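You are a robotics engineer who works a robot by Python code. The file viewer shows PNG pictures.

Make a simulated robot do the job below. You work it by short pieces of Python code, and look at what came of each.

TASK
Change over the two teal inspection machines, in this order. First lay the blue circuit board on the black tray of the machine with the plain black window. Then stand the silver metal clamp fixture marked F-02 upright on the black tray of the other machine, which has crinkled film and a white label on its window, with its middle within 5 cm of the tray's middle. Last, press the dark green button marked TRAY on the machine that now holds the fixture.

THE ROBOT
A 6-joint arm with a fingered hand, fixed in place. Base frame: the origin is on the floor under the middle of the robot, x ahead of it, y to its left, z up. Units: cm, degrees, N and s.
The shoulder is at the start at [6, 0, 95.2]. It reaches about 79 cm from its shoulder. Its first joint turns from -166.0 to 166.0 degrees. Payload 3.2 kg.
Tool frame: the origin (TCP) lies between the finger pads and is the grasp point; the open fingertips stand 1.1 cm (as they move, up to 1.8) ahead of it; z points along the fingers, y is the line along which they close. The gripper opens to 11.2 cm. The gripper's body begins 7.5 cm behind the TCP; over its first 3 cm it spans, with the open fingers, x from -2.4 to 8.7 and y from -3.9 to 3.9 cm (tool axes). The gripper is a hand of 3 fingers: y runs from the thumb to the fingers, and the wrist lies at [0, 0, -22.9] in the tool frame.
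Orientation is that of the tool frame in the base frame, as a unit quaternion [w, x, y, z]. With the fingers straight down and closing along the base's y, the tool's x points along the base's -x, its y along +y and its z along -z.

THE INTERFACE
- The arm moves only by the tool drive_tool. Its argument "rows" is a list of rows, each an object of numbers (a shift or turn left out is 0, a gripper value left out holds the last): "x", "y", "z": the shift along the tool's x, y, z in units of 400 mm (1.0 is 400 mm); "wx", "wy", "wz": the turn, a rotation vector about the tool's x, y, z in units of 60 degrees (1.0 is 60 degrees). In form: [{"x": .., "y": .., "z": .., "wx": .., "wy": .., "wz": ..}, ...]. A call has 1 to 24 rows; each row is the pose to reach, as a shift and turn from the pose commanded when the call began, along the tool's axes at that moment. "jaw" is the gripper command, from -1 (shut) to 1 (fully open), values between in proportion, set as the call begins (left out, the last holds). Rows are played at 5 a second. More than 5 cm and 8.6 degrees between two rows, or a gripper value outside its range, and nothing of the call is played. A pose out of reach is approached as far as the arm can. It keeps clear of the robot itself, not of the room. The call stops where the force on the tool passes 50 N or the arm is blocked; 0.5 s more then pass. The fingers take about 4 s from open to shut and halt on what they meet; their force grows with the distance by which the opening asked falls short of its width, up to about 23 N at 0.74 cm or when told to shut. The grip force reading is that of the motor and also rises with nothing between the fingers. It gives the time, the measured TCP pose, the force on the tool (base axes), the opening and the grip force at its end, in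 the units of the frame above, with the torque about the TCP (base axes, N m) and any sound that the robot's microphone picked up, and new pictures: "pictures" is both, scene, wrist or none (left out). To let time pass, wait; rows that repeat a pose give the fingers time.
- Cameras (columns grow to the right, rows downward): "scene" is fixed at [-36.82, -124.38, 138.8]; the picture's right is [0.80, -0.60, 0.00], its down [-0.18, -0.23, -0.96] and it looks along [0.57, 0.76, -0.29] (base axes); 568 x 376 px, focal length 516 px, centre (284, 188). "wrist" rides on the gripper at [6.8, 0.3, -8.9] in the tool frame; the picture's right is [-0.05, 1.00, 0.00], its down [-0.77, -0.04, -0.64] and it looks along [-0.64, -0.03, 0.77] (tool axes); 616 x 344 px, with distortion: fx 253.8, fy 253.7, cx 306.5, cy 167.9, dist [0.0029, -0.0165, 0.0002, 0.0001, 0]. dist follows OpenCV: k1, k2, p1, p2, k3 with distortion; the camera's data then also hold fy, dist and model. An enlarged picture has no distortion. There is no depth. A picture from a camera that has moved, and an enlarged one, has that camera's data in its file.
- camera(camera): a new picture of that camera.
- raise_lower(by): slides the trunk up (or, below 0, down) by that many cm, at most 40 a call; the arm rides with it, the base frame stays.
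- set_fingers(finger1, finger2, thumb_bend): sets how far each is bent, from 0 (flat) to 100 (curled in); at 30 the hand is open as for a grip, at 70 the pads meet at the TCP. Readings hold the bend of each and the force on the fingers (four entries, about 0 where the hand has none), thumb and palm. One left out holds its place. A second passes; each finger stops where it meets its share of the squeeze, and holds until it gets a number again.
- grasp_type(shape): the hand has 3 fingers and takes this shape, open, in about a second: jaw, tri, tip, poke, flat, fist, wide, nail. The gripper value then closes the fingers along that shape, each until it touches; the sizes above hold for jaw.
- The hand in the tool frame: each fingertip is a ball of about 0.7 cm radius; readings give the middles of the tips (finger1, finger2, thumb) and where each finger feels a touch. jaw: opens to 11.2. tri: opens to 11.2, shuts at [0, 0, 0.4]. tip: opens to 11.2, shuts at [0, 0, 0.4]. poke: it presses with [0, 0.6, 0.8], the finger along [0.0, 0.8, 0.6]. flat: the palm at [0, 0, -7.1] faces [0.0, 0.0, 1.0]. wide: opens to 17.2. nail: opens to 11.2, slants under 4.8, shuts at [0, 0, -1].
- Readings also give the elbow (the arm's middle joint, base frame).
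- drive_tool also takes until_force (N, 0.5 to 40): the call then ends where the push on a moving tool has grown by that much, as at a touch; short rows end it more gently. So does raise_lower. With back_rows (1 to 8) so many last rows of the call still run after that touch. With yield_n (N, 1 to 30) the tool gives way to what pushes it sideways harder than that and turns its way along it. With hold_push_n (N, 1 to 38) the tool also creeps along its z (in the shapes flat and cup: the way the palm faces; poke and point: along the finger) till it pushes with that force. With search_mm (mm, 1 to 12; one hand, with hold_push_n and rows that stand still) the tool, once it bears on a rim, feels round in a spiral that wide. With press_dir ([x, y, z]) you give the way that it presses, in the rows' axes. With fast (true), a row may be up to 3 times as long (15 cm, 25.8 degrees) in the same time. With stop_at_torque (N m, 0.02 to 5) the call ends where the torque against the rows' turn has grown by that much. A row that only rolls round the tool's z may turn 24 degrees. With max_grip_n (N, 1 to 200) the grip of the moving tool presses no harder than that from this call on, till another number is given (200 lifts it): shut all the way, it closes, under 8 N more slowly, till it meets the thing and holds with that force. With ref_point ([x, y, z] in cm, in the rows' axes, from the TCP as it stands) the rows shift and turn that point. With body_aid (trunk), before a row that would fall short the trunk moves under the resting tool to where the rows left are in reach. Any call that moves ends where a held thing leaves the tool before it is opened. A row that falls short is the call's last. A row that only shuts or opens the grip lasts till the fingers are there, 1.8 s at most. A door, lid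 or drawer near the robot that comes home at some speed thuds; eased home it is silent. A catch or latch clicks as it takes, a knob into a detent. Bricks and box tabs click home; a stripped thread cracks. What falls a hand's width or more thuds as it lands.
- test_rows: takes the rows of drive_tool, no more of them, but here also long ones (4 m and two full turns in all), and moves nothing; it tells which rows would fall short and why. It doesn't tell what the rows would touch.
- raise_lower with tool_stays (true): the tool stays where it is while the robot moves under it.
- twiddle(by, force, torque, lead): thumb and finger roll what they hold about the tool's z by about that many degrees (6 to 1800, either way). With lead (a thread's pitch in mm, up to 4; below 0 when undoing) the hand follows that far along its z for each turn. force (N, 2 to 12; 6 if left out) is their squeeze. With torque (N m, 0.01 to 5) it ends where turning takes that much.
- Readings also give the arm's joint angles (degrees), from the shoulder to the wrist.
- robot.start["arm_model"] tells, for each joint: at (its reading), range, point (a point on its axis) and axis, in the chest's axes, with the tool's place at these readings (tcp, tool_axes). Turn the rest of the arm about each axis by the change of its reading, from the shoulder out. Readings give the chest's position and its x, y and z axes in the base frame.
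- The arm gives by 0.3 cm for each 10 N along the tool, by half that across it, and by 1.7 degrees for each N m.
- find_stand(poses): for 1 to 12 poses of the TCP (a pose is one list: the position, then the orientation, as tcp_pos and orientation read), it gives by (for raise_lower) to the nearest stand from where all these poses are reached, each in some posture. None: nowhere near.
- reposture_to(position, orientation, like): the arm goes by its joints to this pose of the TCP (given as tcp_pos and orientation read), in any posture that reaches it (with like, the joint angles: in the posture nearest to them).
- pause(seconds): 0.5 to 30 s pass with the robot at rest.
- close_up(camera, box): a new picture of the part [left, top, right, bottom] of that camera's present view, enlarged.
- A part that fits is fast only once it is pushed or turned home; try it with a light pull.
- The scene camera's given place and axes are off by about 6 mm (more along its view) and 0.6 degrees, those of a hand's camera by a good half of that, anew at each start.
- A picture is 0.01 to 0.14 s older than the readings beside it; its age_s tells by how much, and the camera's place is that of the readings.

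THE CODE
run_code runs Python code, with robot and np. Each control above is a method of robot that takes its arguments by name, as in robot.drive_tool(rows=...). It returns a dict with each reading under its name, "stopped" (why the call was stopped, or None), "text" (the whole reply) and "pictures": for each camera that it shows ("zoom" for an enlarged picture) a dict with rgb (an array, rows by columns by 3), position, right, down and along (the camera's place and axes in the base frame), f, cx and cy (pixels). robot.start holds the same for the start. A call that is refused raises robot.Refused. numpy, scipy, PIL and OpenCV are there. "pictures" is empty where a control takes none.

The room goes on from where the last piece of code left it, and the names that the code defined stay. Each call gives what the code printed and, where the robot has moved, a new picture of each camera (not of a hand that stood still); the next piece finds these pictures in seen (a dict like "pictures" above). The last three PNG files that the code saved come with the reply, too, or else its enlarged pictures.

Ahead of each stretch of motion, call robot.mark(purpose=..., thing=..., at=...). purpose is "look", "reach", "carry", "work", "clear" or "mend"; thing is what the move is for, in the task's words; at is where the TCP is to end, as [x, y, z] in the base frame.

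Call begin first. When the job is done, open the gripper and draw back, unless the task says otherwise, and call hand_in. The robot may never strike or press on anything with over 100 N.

Request:
begin()

```text
The code runs in /workdir/runs/start0.
time_s: 0.0
tcp_pos: [30.94, 25.84, 113.57]
orientation: [0.0, 0.0, 1.0, 0.0]
contact_force: [0.3, -0.4, 1.4]
ft_torque: [0.04, 0.03, 0.0]
finger_gap: 11.18
grip_force: 0.0
shape: jaw
bend: [30.0, 30.0, 30.0]
finger forces: [0.0, 0.0, 0.1, 0.0, 0.0, 0.0]
fingertips: [[1.01, 6.23, 0.54], [-0.97, 6.25, 0.51], [-0.01, -6.36, 0.39]]
joint angles: [-46.0, 22.4, 0.0, 39.5, -73.7, 163.5, -117.8]
elbow: [16.27, 10.28, 121.16]
trunk travel left (down, up): [-43.5, 15.5]
chest position: [-0.02, -0.02, 95.11]
chest axes: [[1.0, 0.0004, 0.0], [-0.0004, 1.0, -0.0001], [0.0, 0.0001, 1.0]]
at 0 s; pictures: scene, wrist
```

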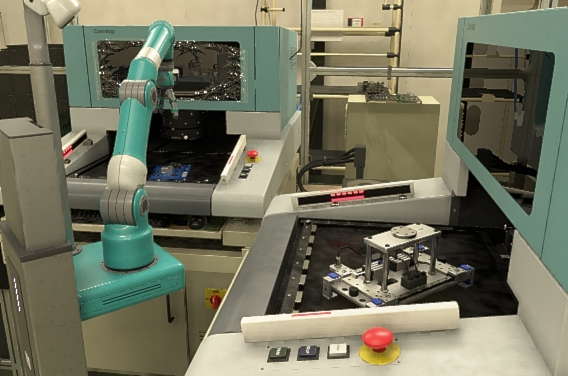

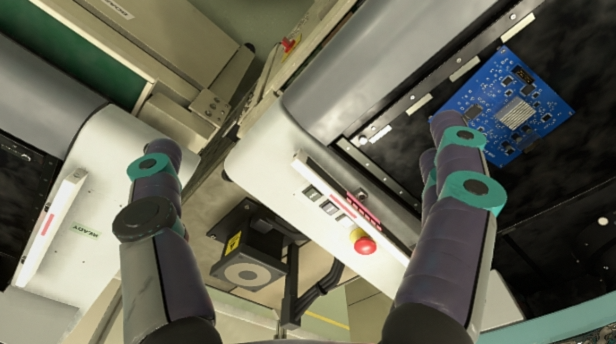

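```python
import json
from PIL import Image
s=robot.start
for k,v in s.items():
    if k not in('pictures','text'): print(k,v)
for c,p in s['pictures'].items():
    print(c,{k:v for k,v in p.items() if k!='rgb'})
def zoom(cam,box,name=None):
    r=robot.close_up(camera=cam,box=box)
    p=r['pictures']['zoom']
    if name: Image.fromarray(p['rgb']).save(name)
    return p
z1=zoom('scene',[310,200,490,320],'z1.png')
z2=zoom('scene',[130,125,280,225],'z2.png')
z3=zoom('wrist',[420,30,600,180],'z3.png')
print(z1['rgb'].shape,{k:v for k,v in z1.items() if k!='rgb'})
```

```text
stopped None
time_s 0.0
tcp_pos [30.94, 25.84, 113.57]
orientation [0.0, 0.0, 1.0, 0.0]
contact_force [0.3, -0.4, 1.4]
ft_torque [0.04, 0.03, 0.0]
finger_gap 11.18
grip_force 0.0
shape jaw
bend [30.0, 30.0, 30.0]
finger forces [0.0, 0.0, 0.1, 0.0, 0.0, 0.0]
fingertips [[1.01, 6.23, 0.54], [-0.97, 6.25, 0.51], [-0.01, -6.36, 0.39]]
joint angles [-46.0, 22.4, 0.0, 39.5, -73.7, 163.5, -117.8]
elbow [16.27, 10.28, 121.16]
trunk travel left (down, up) [-43.5, 15.5]
chest position [-0.02, -0.02, 95.11]
chest axes [[1.0, 0.0004, 0.0], [-0.0004, 1.0, -0.0001], [0.0, 0.0001, 1.0]]
arm_model {'at': [-45.95, 22.43, 0.0, 39.55, -73.74, 163.49, -117.78], 'range': [[-164.0, 164.0], [-84.0, 118.0], [0.0, 0.0], [2.0, 147.0], [-164.0, 164.0], [-164.0, 164.0], [-172.0, 172.0]], 'point': [[6.0, -0.01, -15.22], [6.0, -0.01, 0.01], [8.36, 2.42, 8.21], [16.03, 10.35, 26.05], [20.05, 14.51, 32.97], [30.96, 25.78, 41.32], [30.96, 25.79, 34.32]], 'axis': [[0.0, 0.0001, -1.0], [-0.7188, 0.6953, 0.0001], [0.0, 0.0, 0.0], [-0.7188, 0.6953, 0.0001], [0.6138, 0.6345, 0.4698], [0.4042, 0.7667, -0.4988], [-0.0001, 0.0018, -1.0]], 'slides': [False, False, False, False, False, False, False], 'tcp': [30.95, 25.82, 18.44], 'tool_axes':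 [[-1.0, 0.0009, 0.0001], [0.0009, 1.0, 0.0018], [-0.0001, 0.0018, -1.0]]}
scene {'position': array([ -36.82, -124.38,  138.8 ]), 'right': array([ 0.7993, -0.6009,  0.    ]), 'down': array([-0.1751, -0.2329, -0.9566]), 'along': array([ 0.5749,  0.7646, -0.2914]), 'f': 516.5, 'cx': 284.0, 'cy': 188.0, 'age_s': 0.084}
wrist {'position': array([ 24.14,  26.22, 122.6 ]), 'right': array([0.0471, 0.9989, 0.0023]), 'down': array([ 0.7704, -0.0378,  0.6365]), 'along': array([ 0.6358, -0.0282, -0.7714]), 'f': 253.8, 'cx': 306.5, 'cy': 167.9, 'fy': 253.7, 'dist': array([ 0.0029, -0.0165,  0.0002,  0.0001,  0.    ]), 'model': 'radial', 'age_s': 0.075}
(376, 568, 3) {'position': array([ -36.82, -124.38,  138.8 ]), 'right': array([ 0.7993, -0.6009,  0.    ]), 'down': array([-0.1751, -0.2329, -0.9566]), 'along': array([ 0.5749,  0.7646, -0.2914]), 'f': 1618.4, 'cx': -79.5, 'cy': -37.6, 'age_s': 0.084}
at 0 s; pictures: z1.png, z2.png, z3.png
```

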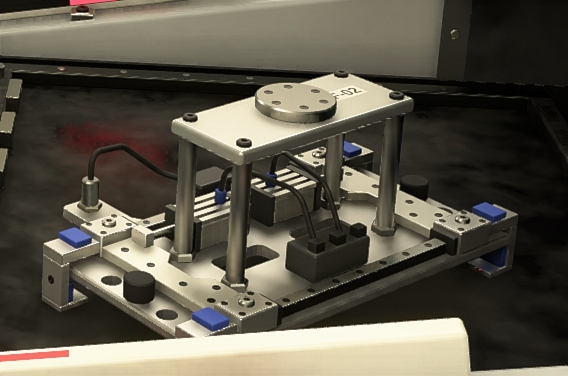

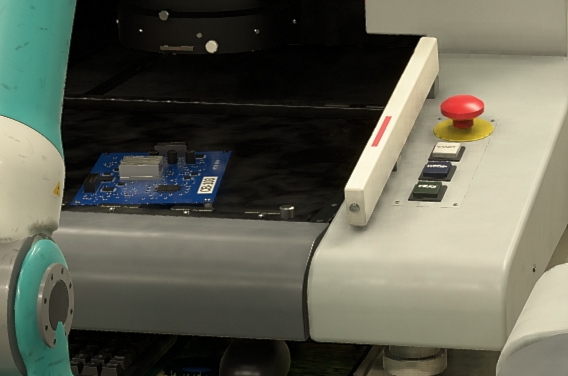

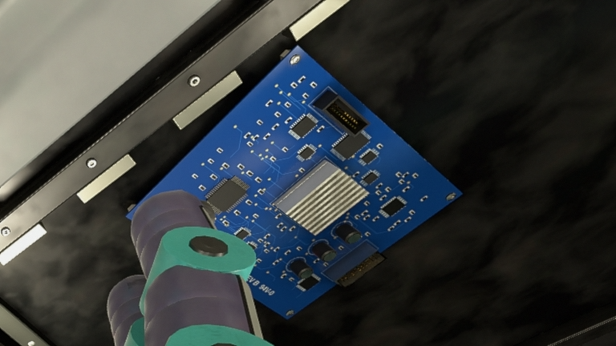

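```python
import cv2
def mosaic(cam,box,scale):
    # big enlarged picture, made of tiles
    W,H=(568,376) if cam=='scene' else (616,344)
    tw,th=W/scale,H/scale
    l,t,r,b=box
    tiles=[]
    nx=int(np.ceil((r-l)/tw)); ny=int(np.ceil((b-t)/th))
    for j in range(ny):
        for i in range(nx):
            x0=min(l+i*tw,W-tw); y0=min(t+j*th,H-th)
            tiles.append(zoom(cam,[x0,y0,x0+tw,y0+th]))
    return tiles
def stitch(cam,box,scale,name=None):
    tiles=mosaic(cam,box,scale)
    f0,cx0,cy0=(516.5,284,188) if cam=='scene' else (253.8,306.5,167.9)
    l,t,r,b=box
    f=f0*scale; cx=(cx0-l)*scale; cy=(cy0-t)*scale
    Wd,Hd=int((r-l)*scale),int((b-t)*scale)
    out=np.zeros((Hd,Wd,3),np.uint8)
    for p in tiles:
        k=f/p['f']
        M=np.array([[k,0,cx-k*p['cx']],[0,k,cy-k*p['cy']]])
        w=cv2.warpAffine(p['rgb'],M,(Wd,Hd),flags=cv2.INTER_LINEAR,borderMode=cv2.BORDER_REPLICATE)
        m=cv2.warpAffine(np.ones(p['rgb'].shape[:2],np.uint8),M,(Wd,Hd),flags=cv2.INTER_NEAREST)
        m2=cv2.dilate(m,np.ones((5,5),np.uint8))
        fill=(m2>0)&(out.sum(2)==0)
        out[fill]=w[fill]
        out[m>0]=w[m>0]
    P={k:tiles[0][k] for k in('position','right','down','along')}
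    P.update(f=f,cx=cx,cy=cy,rgb=out)
    if name: Image.fromarray(out).save(name)
    return P
S0=stitch('scene',[0,0,568,376],3,'S0.png')
W0=stitch('wrist',[0,0,616,344],3,'W0.png')
print(S0['rgb'].shape,W0['rgb'].shape)
```

```text
(1128, 1704, 3) (1032, 1848, 3)
at 0 s; pictures: S0.png, W0.png
```

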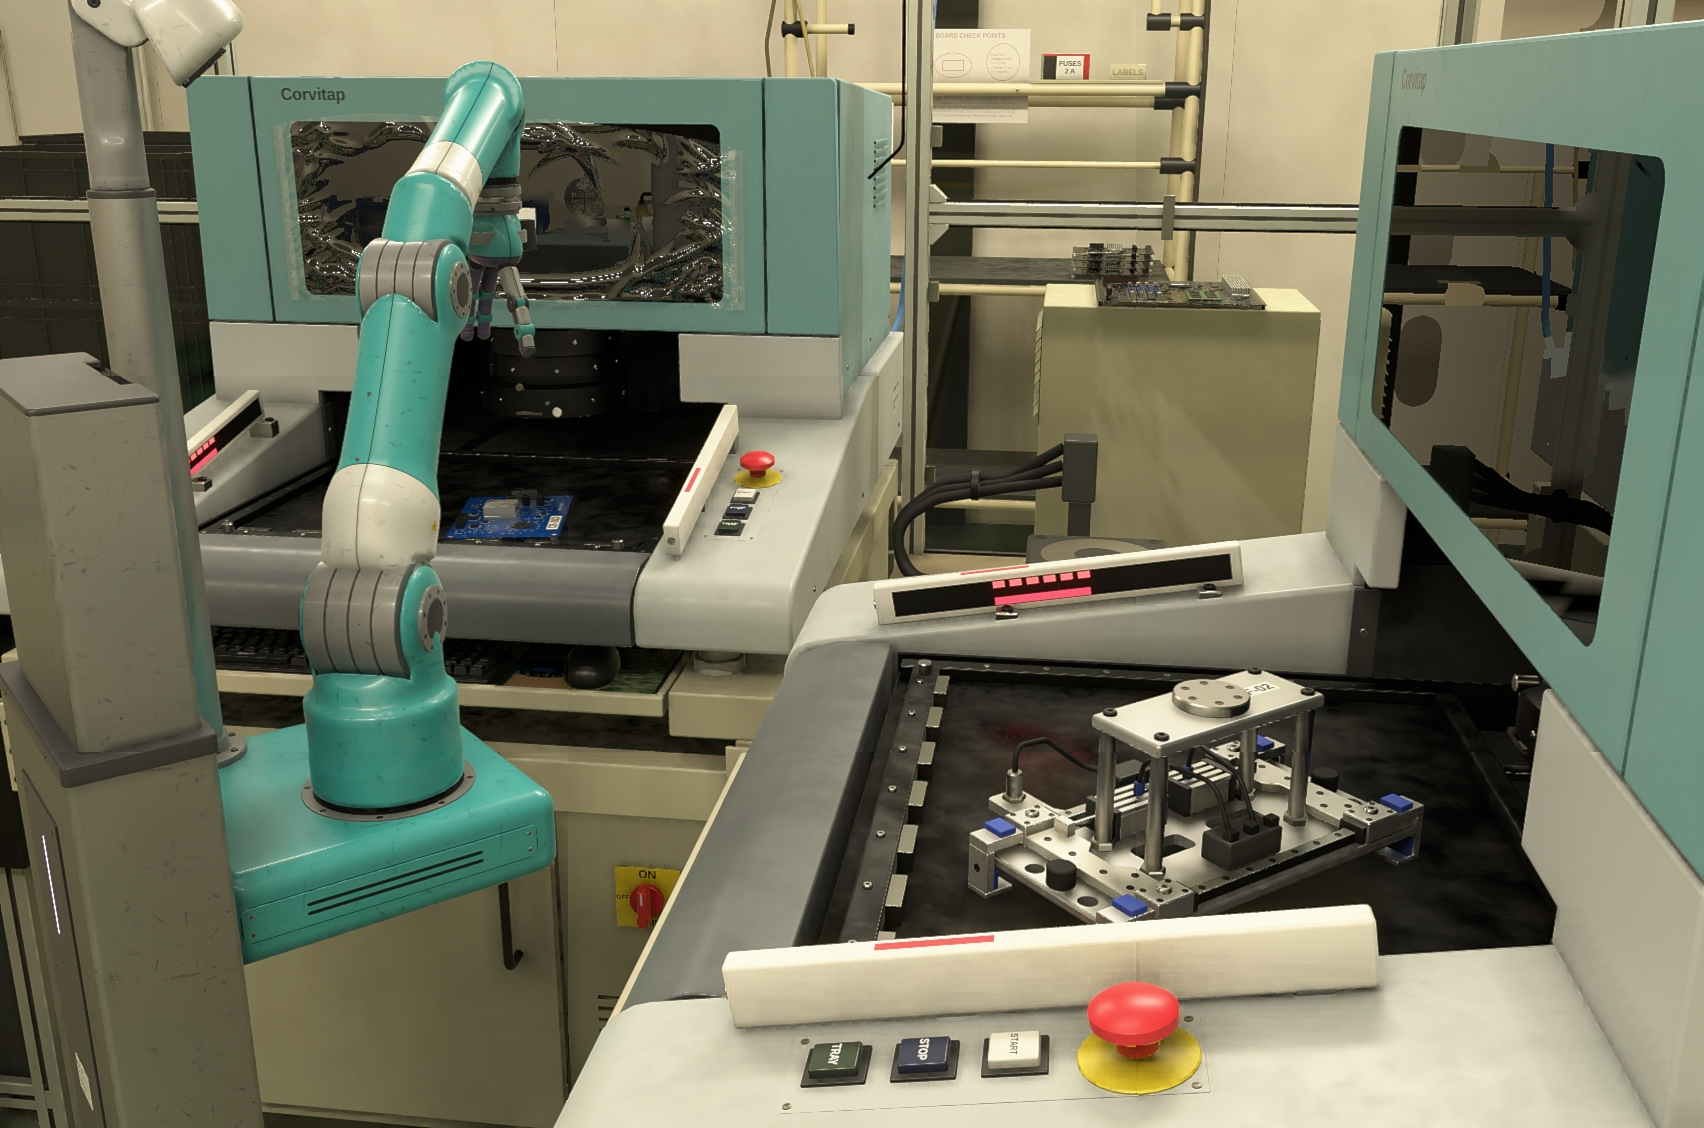

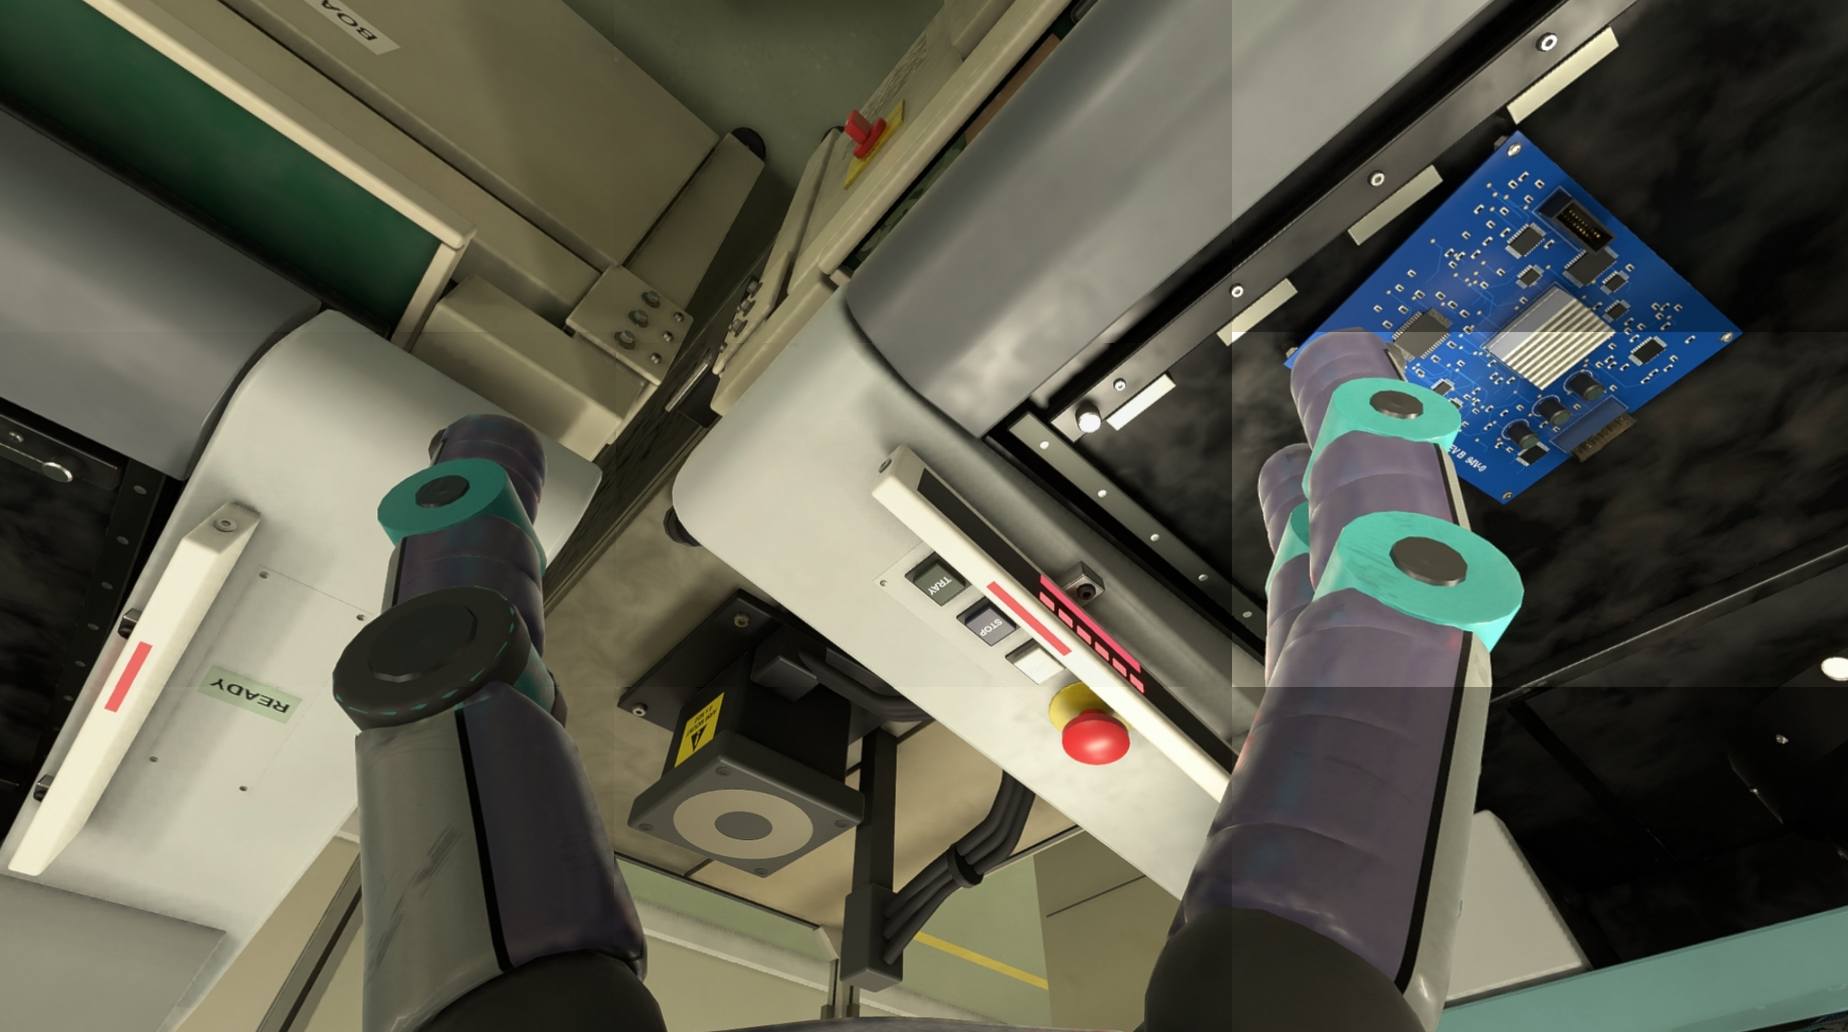

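```python
def ray(P,u,v):
    d=np.array(P['along'])+np.array(P['right'])*(u-P['cx'])/P['f']+np.array(P['down'])*(v-P['cy'])/P['f']
    return np.array(P['position'],float),d/np.linalg.norm(d)
def tri(*obs):
    A=np.zeros((3,3));b=np.zeros(3);rs=[]
    for P,u,v in obs:
        o,d=ray(P,u,v);M=np.eye(3)-np.outer(d,d);A+=M;b+=M@o;rs.append((o,M))
    x=np.linalg.solve(A,b)
    return x,[round(float(np.linalg.norm(M@(x-o))),2) for o,M in rs]
def onz(P,u,v,z):
    o,d=ray(P,u,v);return o+d*(z-o[2])/d[2]
def proj(P,X):
    d=np.array(X,float)-P['position'];z=d@P['along']
    return np.array([P['cx']+P['f']*(d@P['right'])/z,P['cy']+P['f']*(d@P['down'])/z]).T
np.set_printoptions(precision=2,suppress=True)
Sb=stitch('scene',[140,150,200,190],18,'Sb.png')
Wb=stitch('wrist',[420,35,590,175],8,'Wb.png')
Sf=stitch('scene',[315,215,480,315],10,'Sf.png')
pairs={'TRAY':((729,524),(938,582)),'estop':((757,457),(1096,738)),'START':((744,493),(1034,662)),'knob':((618,541),(1088,421)),'curtscrew':((670,541),(884,465)),
'bd far-left':((469,497),(1742,333)),'bd far-right':((573,495),(1504,503)),'bd near-right':((562,539),(1285,364)),'bd near-left':((446,537),(1518,130))}
for k,(a,b) in pairs.items(): print(k,*tri((S0,*a),(W0,*b)))
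```

```text
TRAY [57.74 25.82 89.73] [0.18, 0.18]
estop [68.25 35.68 94.37] [0.4, 0.4]
START [63.79 31.8  91.33] [0.21, 0.21]
knob [47.64 34.44 87.53] [0.01, 0.01]
curtscrew [48.29 23.26 89.99] [0.03, 0.03]
bd far-left [43.92 68.07 86.68] [0.47, 0.47]
bd far-right [55.21 60.58 86.75] [0.14, 0.14]
bd near-right [45.67 45.32 85.64] [0.01, 0.01]
bd near-left [33.77 52.3  86.35] [0.26, 0.26]
at 0 s; pictures: Sb.png, Wb.png, Sf.png
```

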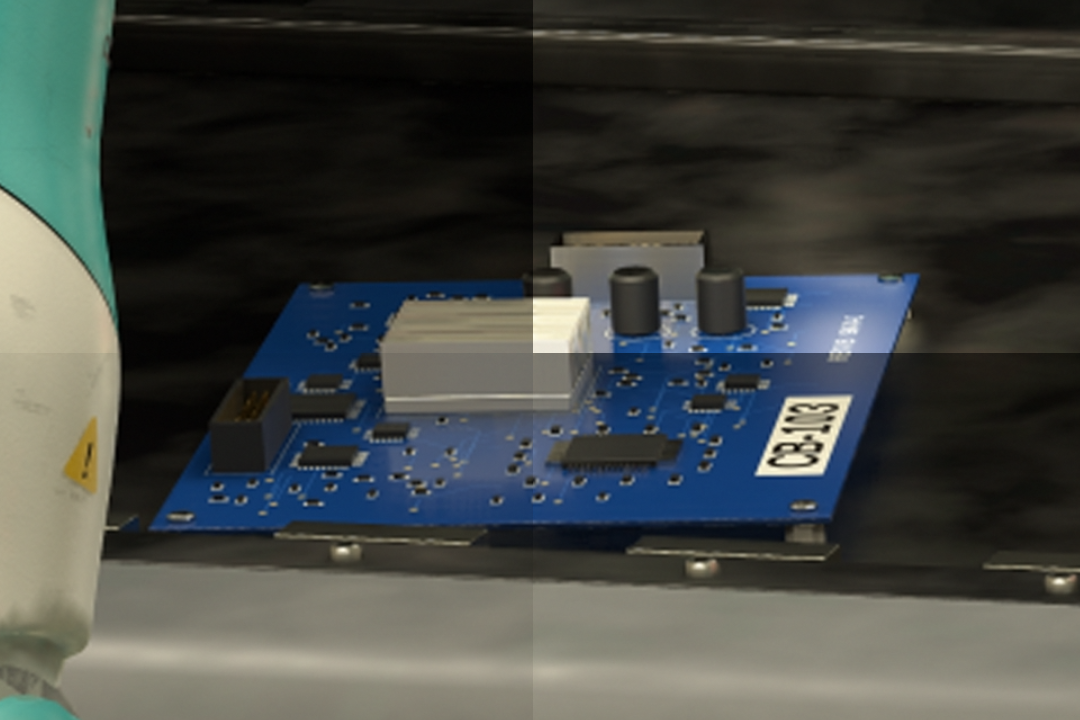

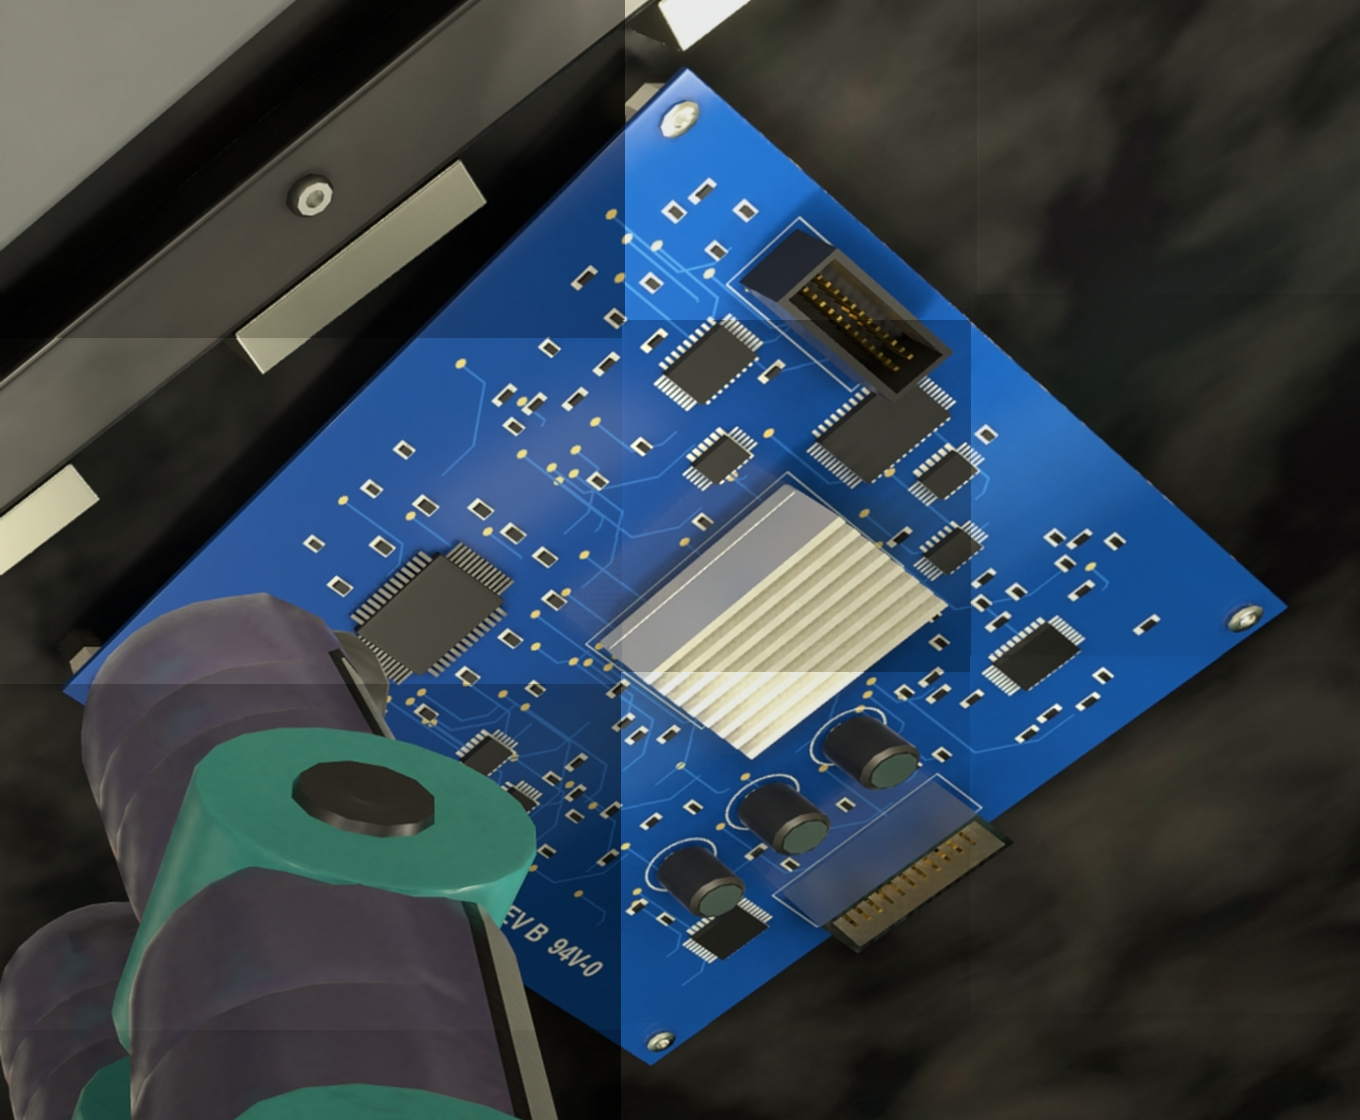

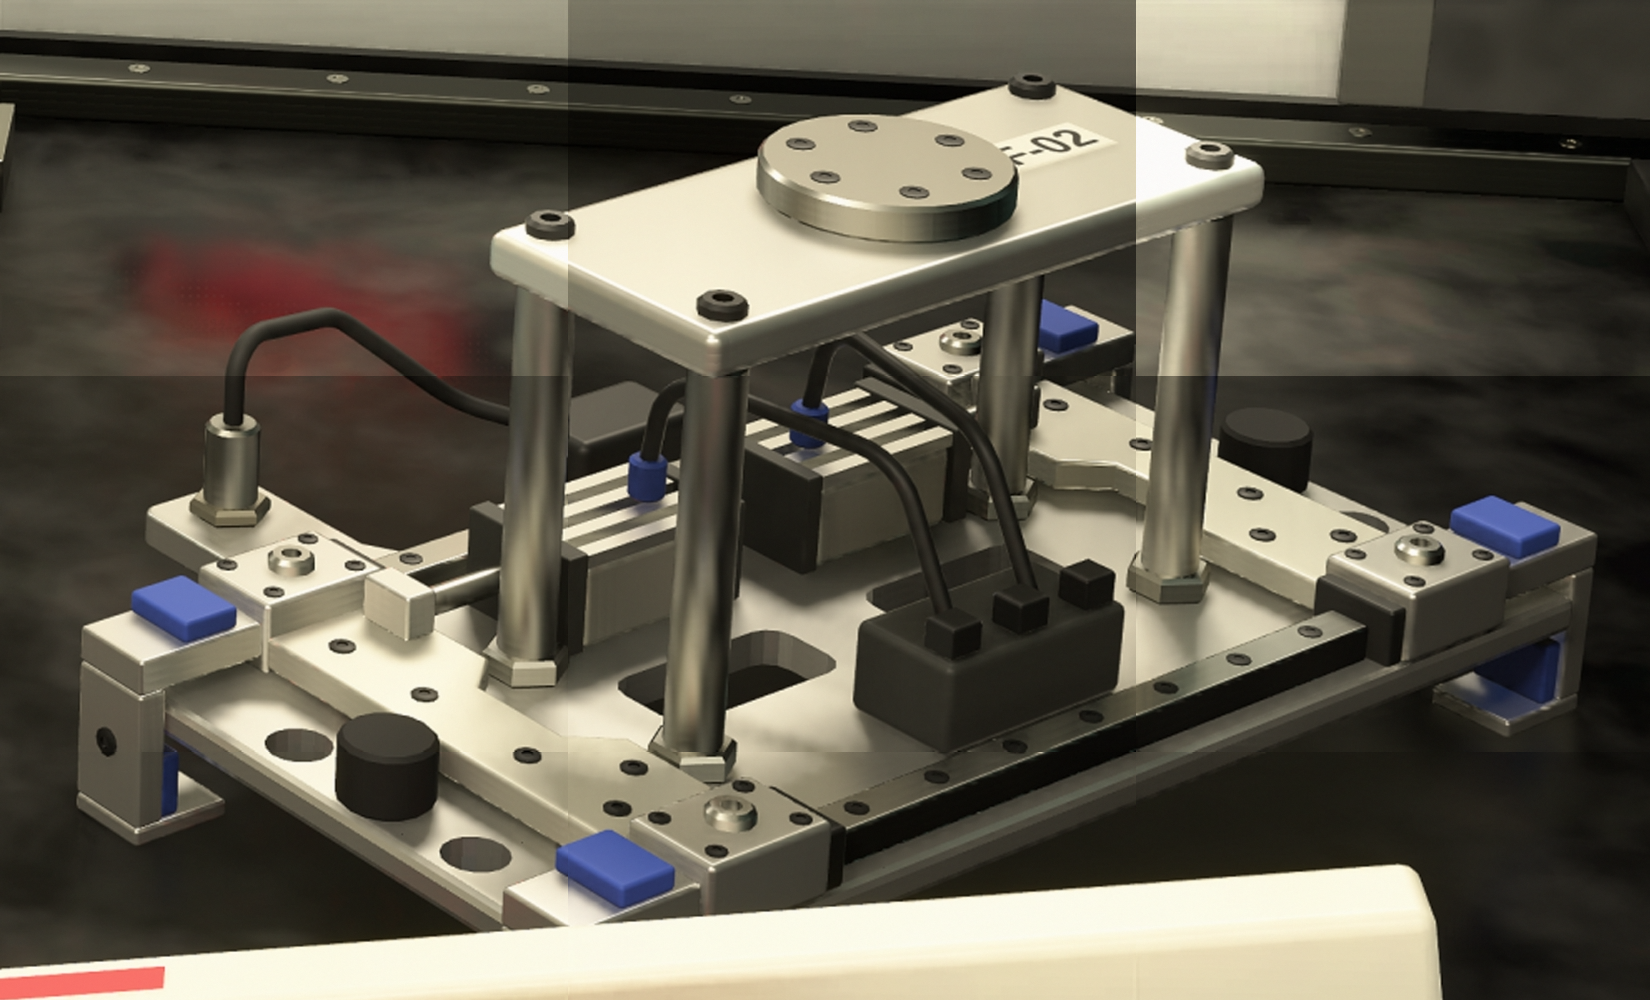

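```python
pairs={'far-left':((300,283),(1287,606)),'far-right':((919,274),(650,1065)),'near-right':((828,519),(63,690)),'near-left':((150,528),(686,67)),
'hs top NL':((382,345),(842,517)),'hs top NR':((571,342),(636,689)),'hs top FR':((590,297),(751,758)),'hs top FL':((405,299),(946,604)),'hs bot NL':((385,413),(785,485)),'hs bot NR':((572,410),(598,645))}
for k,(a,b) in pairs.items(): print(k,*tri((Sb,*a),(Wb,*b)))
for z in(86,86.5):
    c=[onz(Wb,*pairs[k][1],z) for k in('far-left','far-right','near-right','near-left')]
    print(z,np.array(c),[round(np.linalg.norm(c[i]-c[(i+1)%4]),2) for i in range(4)],np.mean(c,0))
def topview(P,z,xr,yr,res=0.07,name=None,grid=5):
    # picture: up=+x, left=+y
    xs=np.arange(xr[1],xr[0],-res);ys=np.arange(yr[1],yr[0],-res)
    Y,X=np.meshgrid(ys,xs)
    pts=np.stack([X,Y,np.full_like(X,z)],-1).reshape(-1,3)
    uv=proj(P,pts).astype(np.float32)
    uv[(pts-P['position'])@P['along']<=0]=-10
    uv=uv.reshape(X.shape+(2,))
    im=cv2.remap(P['rgb'],uv[...,0],uv[...,1],cv2.INTER_LINEAR)
    im=(255*(im/255.)**0.65).astype(np.uint8)
    for x in range(int(np.ceil(xr[0]/grid)*grid),xr[1],grid):
        for y in range(int(np.ceil(yr[0]/grid)*grid),yr[1],grid):
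            cv2.circle(im,(int((yr[1]-y)/res),int((xr[1]-x)/res)),2,(0,255,0),-1)
        cv2.putText(im,str(x),(2,int((xr[1]-x)/res)),0,0.45,(255,255,0),1)
    for y in range(int(np.ceil(yr[0]/grid)*grid),yr[1],grid):
        cv2.putText(im,str(y),(int((yr[1]-y)/res)-10,14),0,0.45,(255,255,0),1)
    if name: Image.fromarray(im).save(name)
    return im
topview(S0,85.5,(-5,85),(-95,5),0.08,'tB.png');
topview(W0,85.5,(10,95),(10,110),0.08,'tA.png');
topview(S0,86.5,(0,95),(10,115),0.08,'tA2.png');
```

```text
far-left [44.   68.13 86.62] [0.39, 0.39]
far-right [55.35 60.72 86.63] [0.2, 0.2]
near-right [45.15 44.97 86.2 ] [0.17, 0.17]
near-left [33.75 52.4  86.21] [0.33, 0.33]
hs top NL [41.14 57.37 87.91] [0.3, 0.3]
hs top NR [44.46 55.08 87.98] [0.33, 0.33]
hs top FR [46.14 57.88 88.11] [0.24, 0.24]
hs top FL [42.87 59.97 88.13] [0.31, 0.31]
hs bot NL [41.14 57.33 86.43] [0.35, 0.35]
hs bot NR [44.38 55.18 86.45] [0.29, 0.29]
86 [[44.73 68.76 86.  ]
 [56.15 61.35 86.  ]
 [45.45 45.05 86.  ]
 [34.11 52.42 86.  ]] [np.float64(13.61), np.float64(19.5), np.float64(13.53), np.float64(19.48)] [45.11 56.9  86.  ]
86.5 [[44.45 68.17 86.5 ]
 [55.71 60.87 86.5 ]
 [45.16 44.79 86.5 ]
 [33.98 52.06 86.5 ]] [np.float64(13.42), np.float64(19.23), np.float64(13.34), np.float64(19.22)] [44.83 56.48 86.5 ]
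at 0 s; pictures: tB.png, tA.png, tA2.png
```

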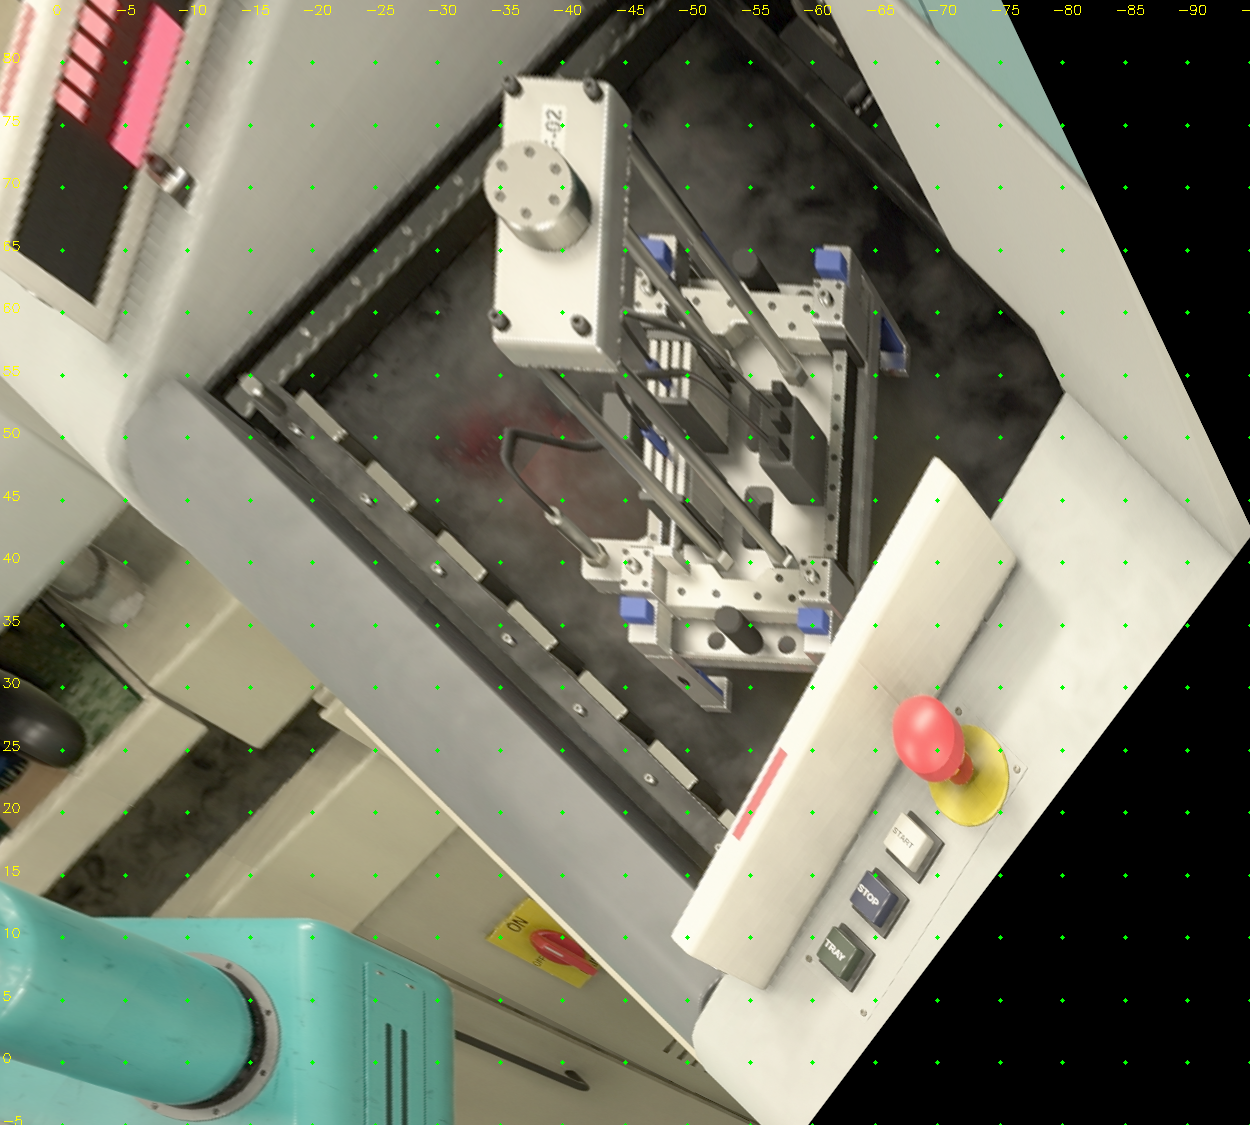

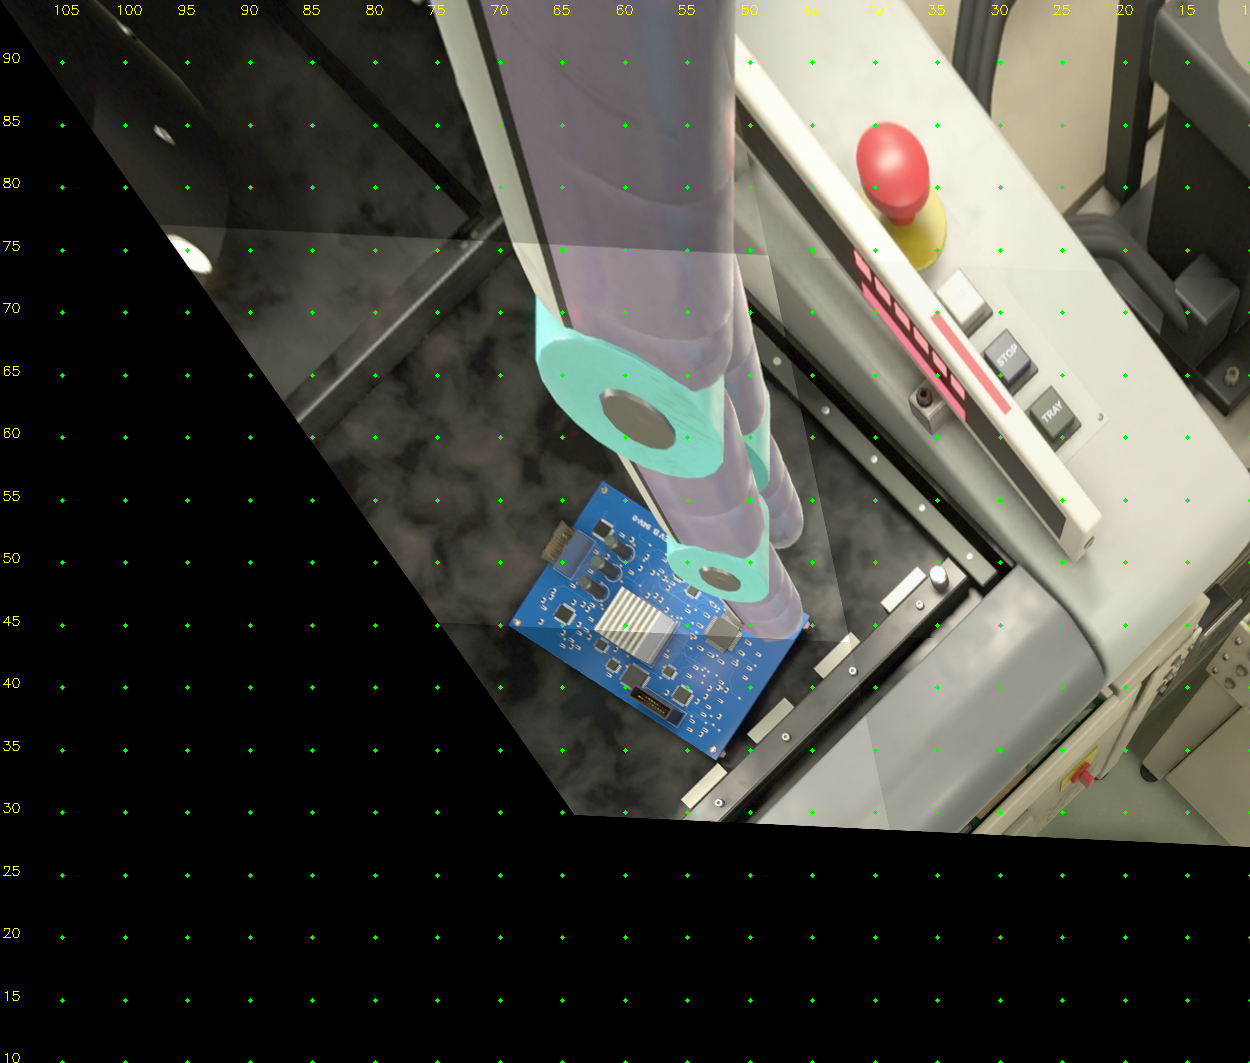

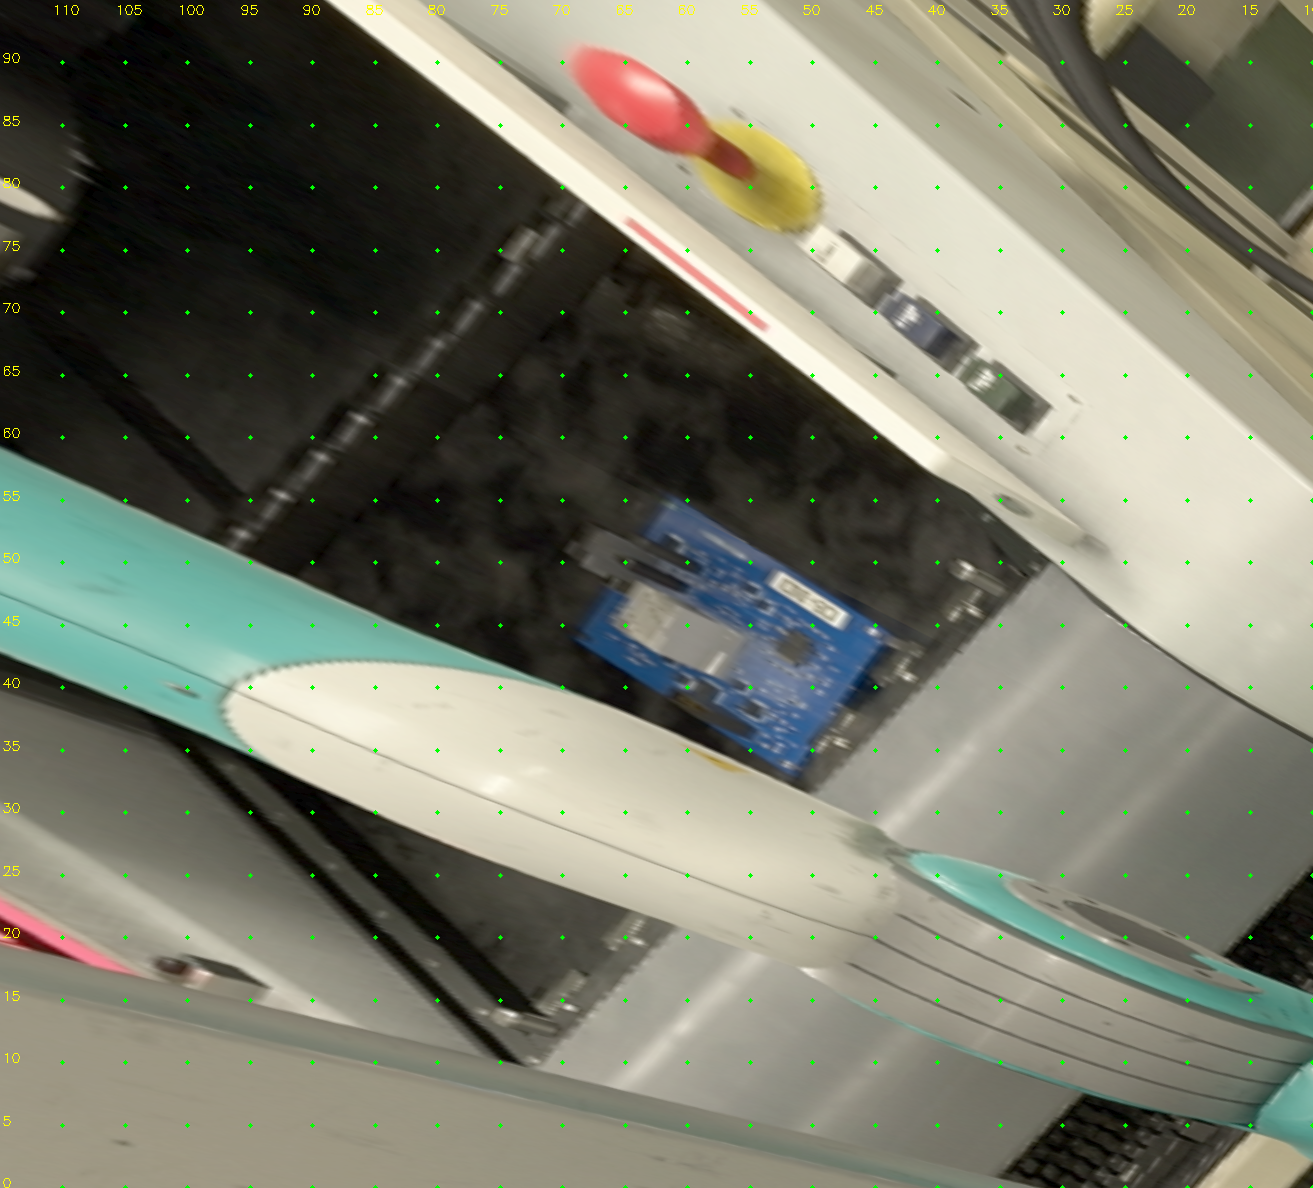

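```python
Sh=stitch('scene',[135,55,195,125],14,'Sh.png')
from scipy.spatial.transform import Rotation as Rot, Slerp
from scipy.optimize import least_squares
AM=robot.start['arm_model']
def fk(q,chest_z=95.11,allpts=False):
    R=np.eye(3);t=np.zeros(3);pts=[]
    for i in range(7):
        a=np.array(AM['axis'][i]);p=np.array(AM['point'][i])
        pts.append(R@p+t)
        if np.linalg.norm(a)<.5: continue
        Ri=Rot.from_rotvec(a/np.linalg.norm(a)*np.radians(q[i]-AM['at'][i])).as_matrix()
        t=t+R@(p-Ri@p);R=R@Ri
    off=np.array([0,0,chest_z])
    P=R@np.array(AM['tcp'])+t+off;RR=R@np.array(AM['tool_axes']).T
    if allpts: return P,RR,np.array(pts)+off
    return P,RR
print(fk(AM['at']))
for e in(2,5,10,15,20,30,40):
    q=list(AM['at']);q[3]=e
    P,R,pts=fk(q,allpts=True);print(e,np.linalg.norm(pts[5]-pts[1]))
# finger joints in the tool frame from the wrist picture
R0=Rot.from_quat([0,1,0,0]).as_matrix();p0=np.array(robot.start['tcp_pos'])
def toolpt(P,u,v,x,p0,R0):
    o,d=ray(P,u,v);o=R0.T@(o-p0);d=R0.T@d
    return o+d*(x-o[0])/d[0]
for x in(1.8,2.0):
    print([toolpt(W0,u,v,x,p0,R0) for u,v in[(1399,403),(1428,560),(1290,1010)]])
for x in(0.9,1.1):
    print([toolpt(W0,u,v,x,p0,R0) for u,v in[(441,490),(425,645),(540,1050)]])
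```

```text
(array([ 30.95,  25.82, 113.55]), array([[-1.,  0., -0.],
       [ 0.,  1.,  0.],
       [ 0.,  0., -1.]]))
2 55.80940842039948
5 55.94263902224603
10 56.07977599861065
15 56.11055937801754
20 56.03492990794983
30 55.565219307751065
40 54.67425998696525
[array([ 1.8 ,  5.76, -1.45]), array([ 1.8 ,  4.77, -4.04]), array([ 1.8 ,  2.23, -7.55])]
[array([ 2.  ,  5.54, -1.76]), array([ 2.  ,  4.6 , -4.24]), array([ 2.  ,  2.15, -7.61])]
[array([ 0.9 , -6.15, -1.22]), array([ 0.9 , -5.01, -3.87]), array([ 0.9 , -2.42, -7.43])]
[array([ 1.1 , -5.93, -1.48]), array([ 1.1 , -4.83, -4.04]), array([ 1.1 , -2.33, -7.48])]
at 0 s; pictures: Sh.png
```

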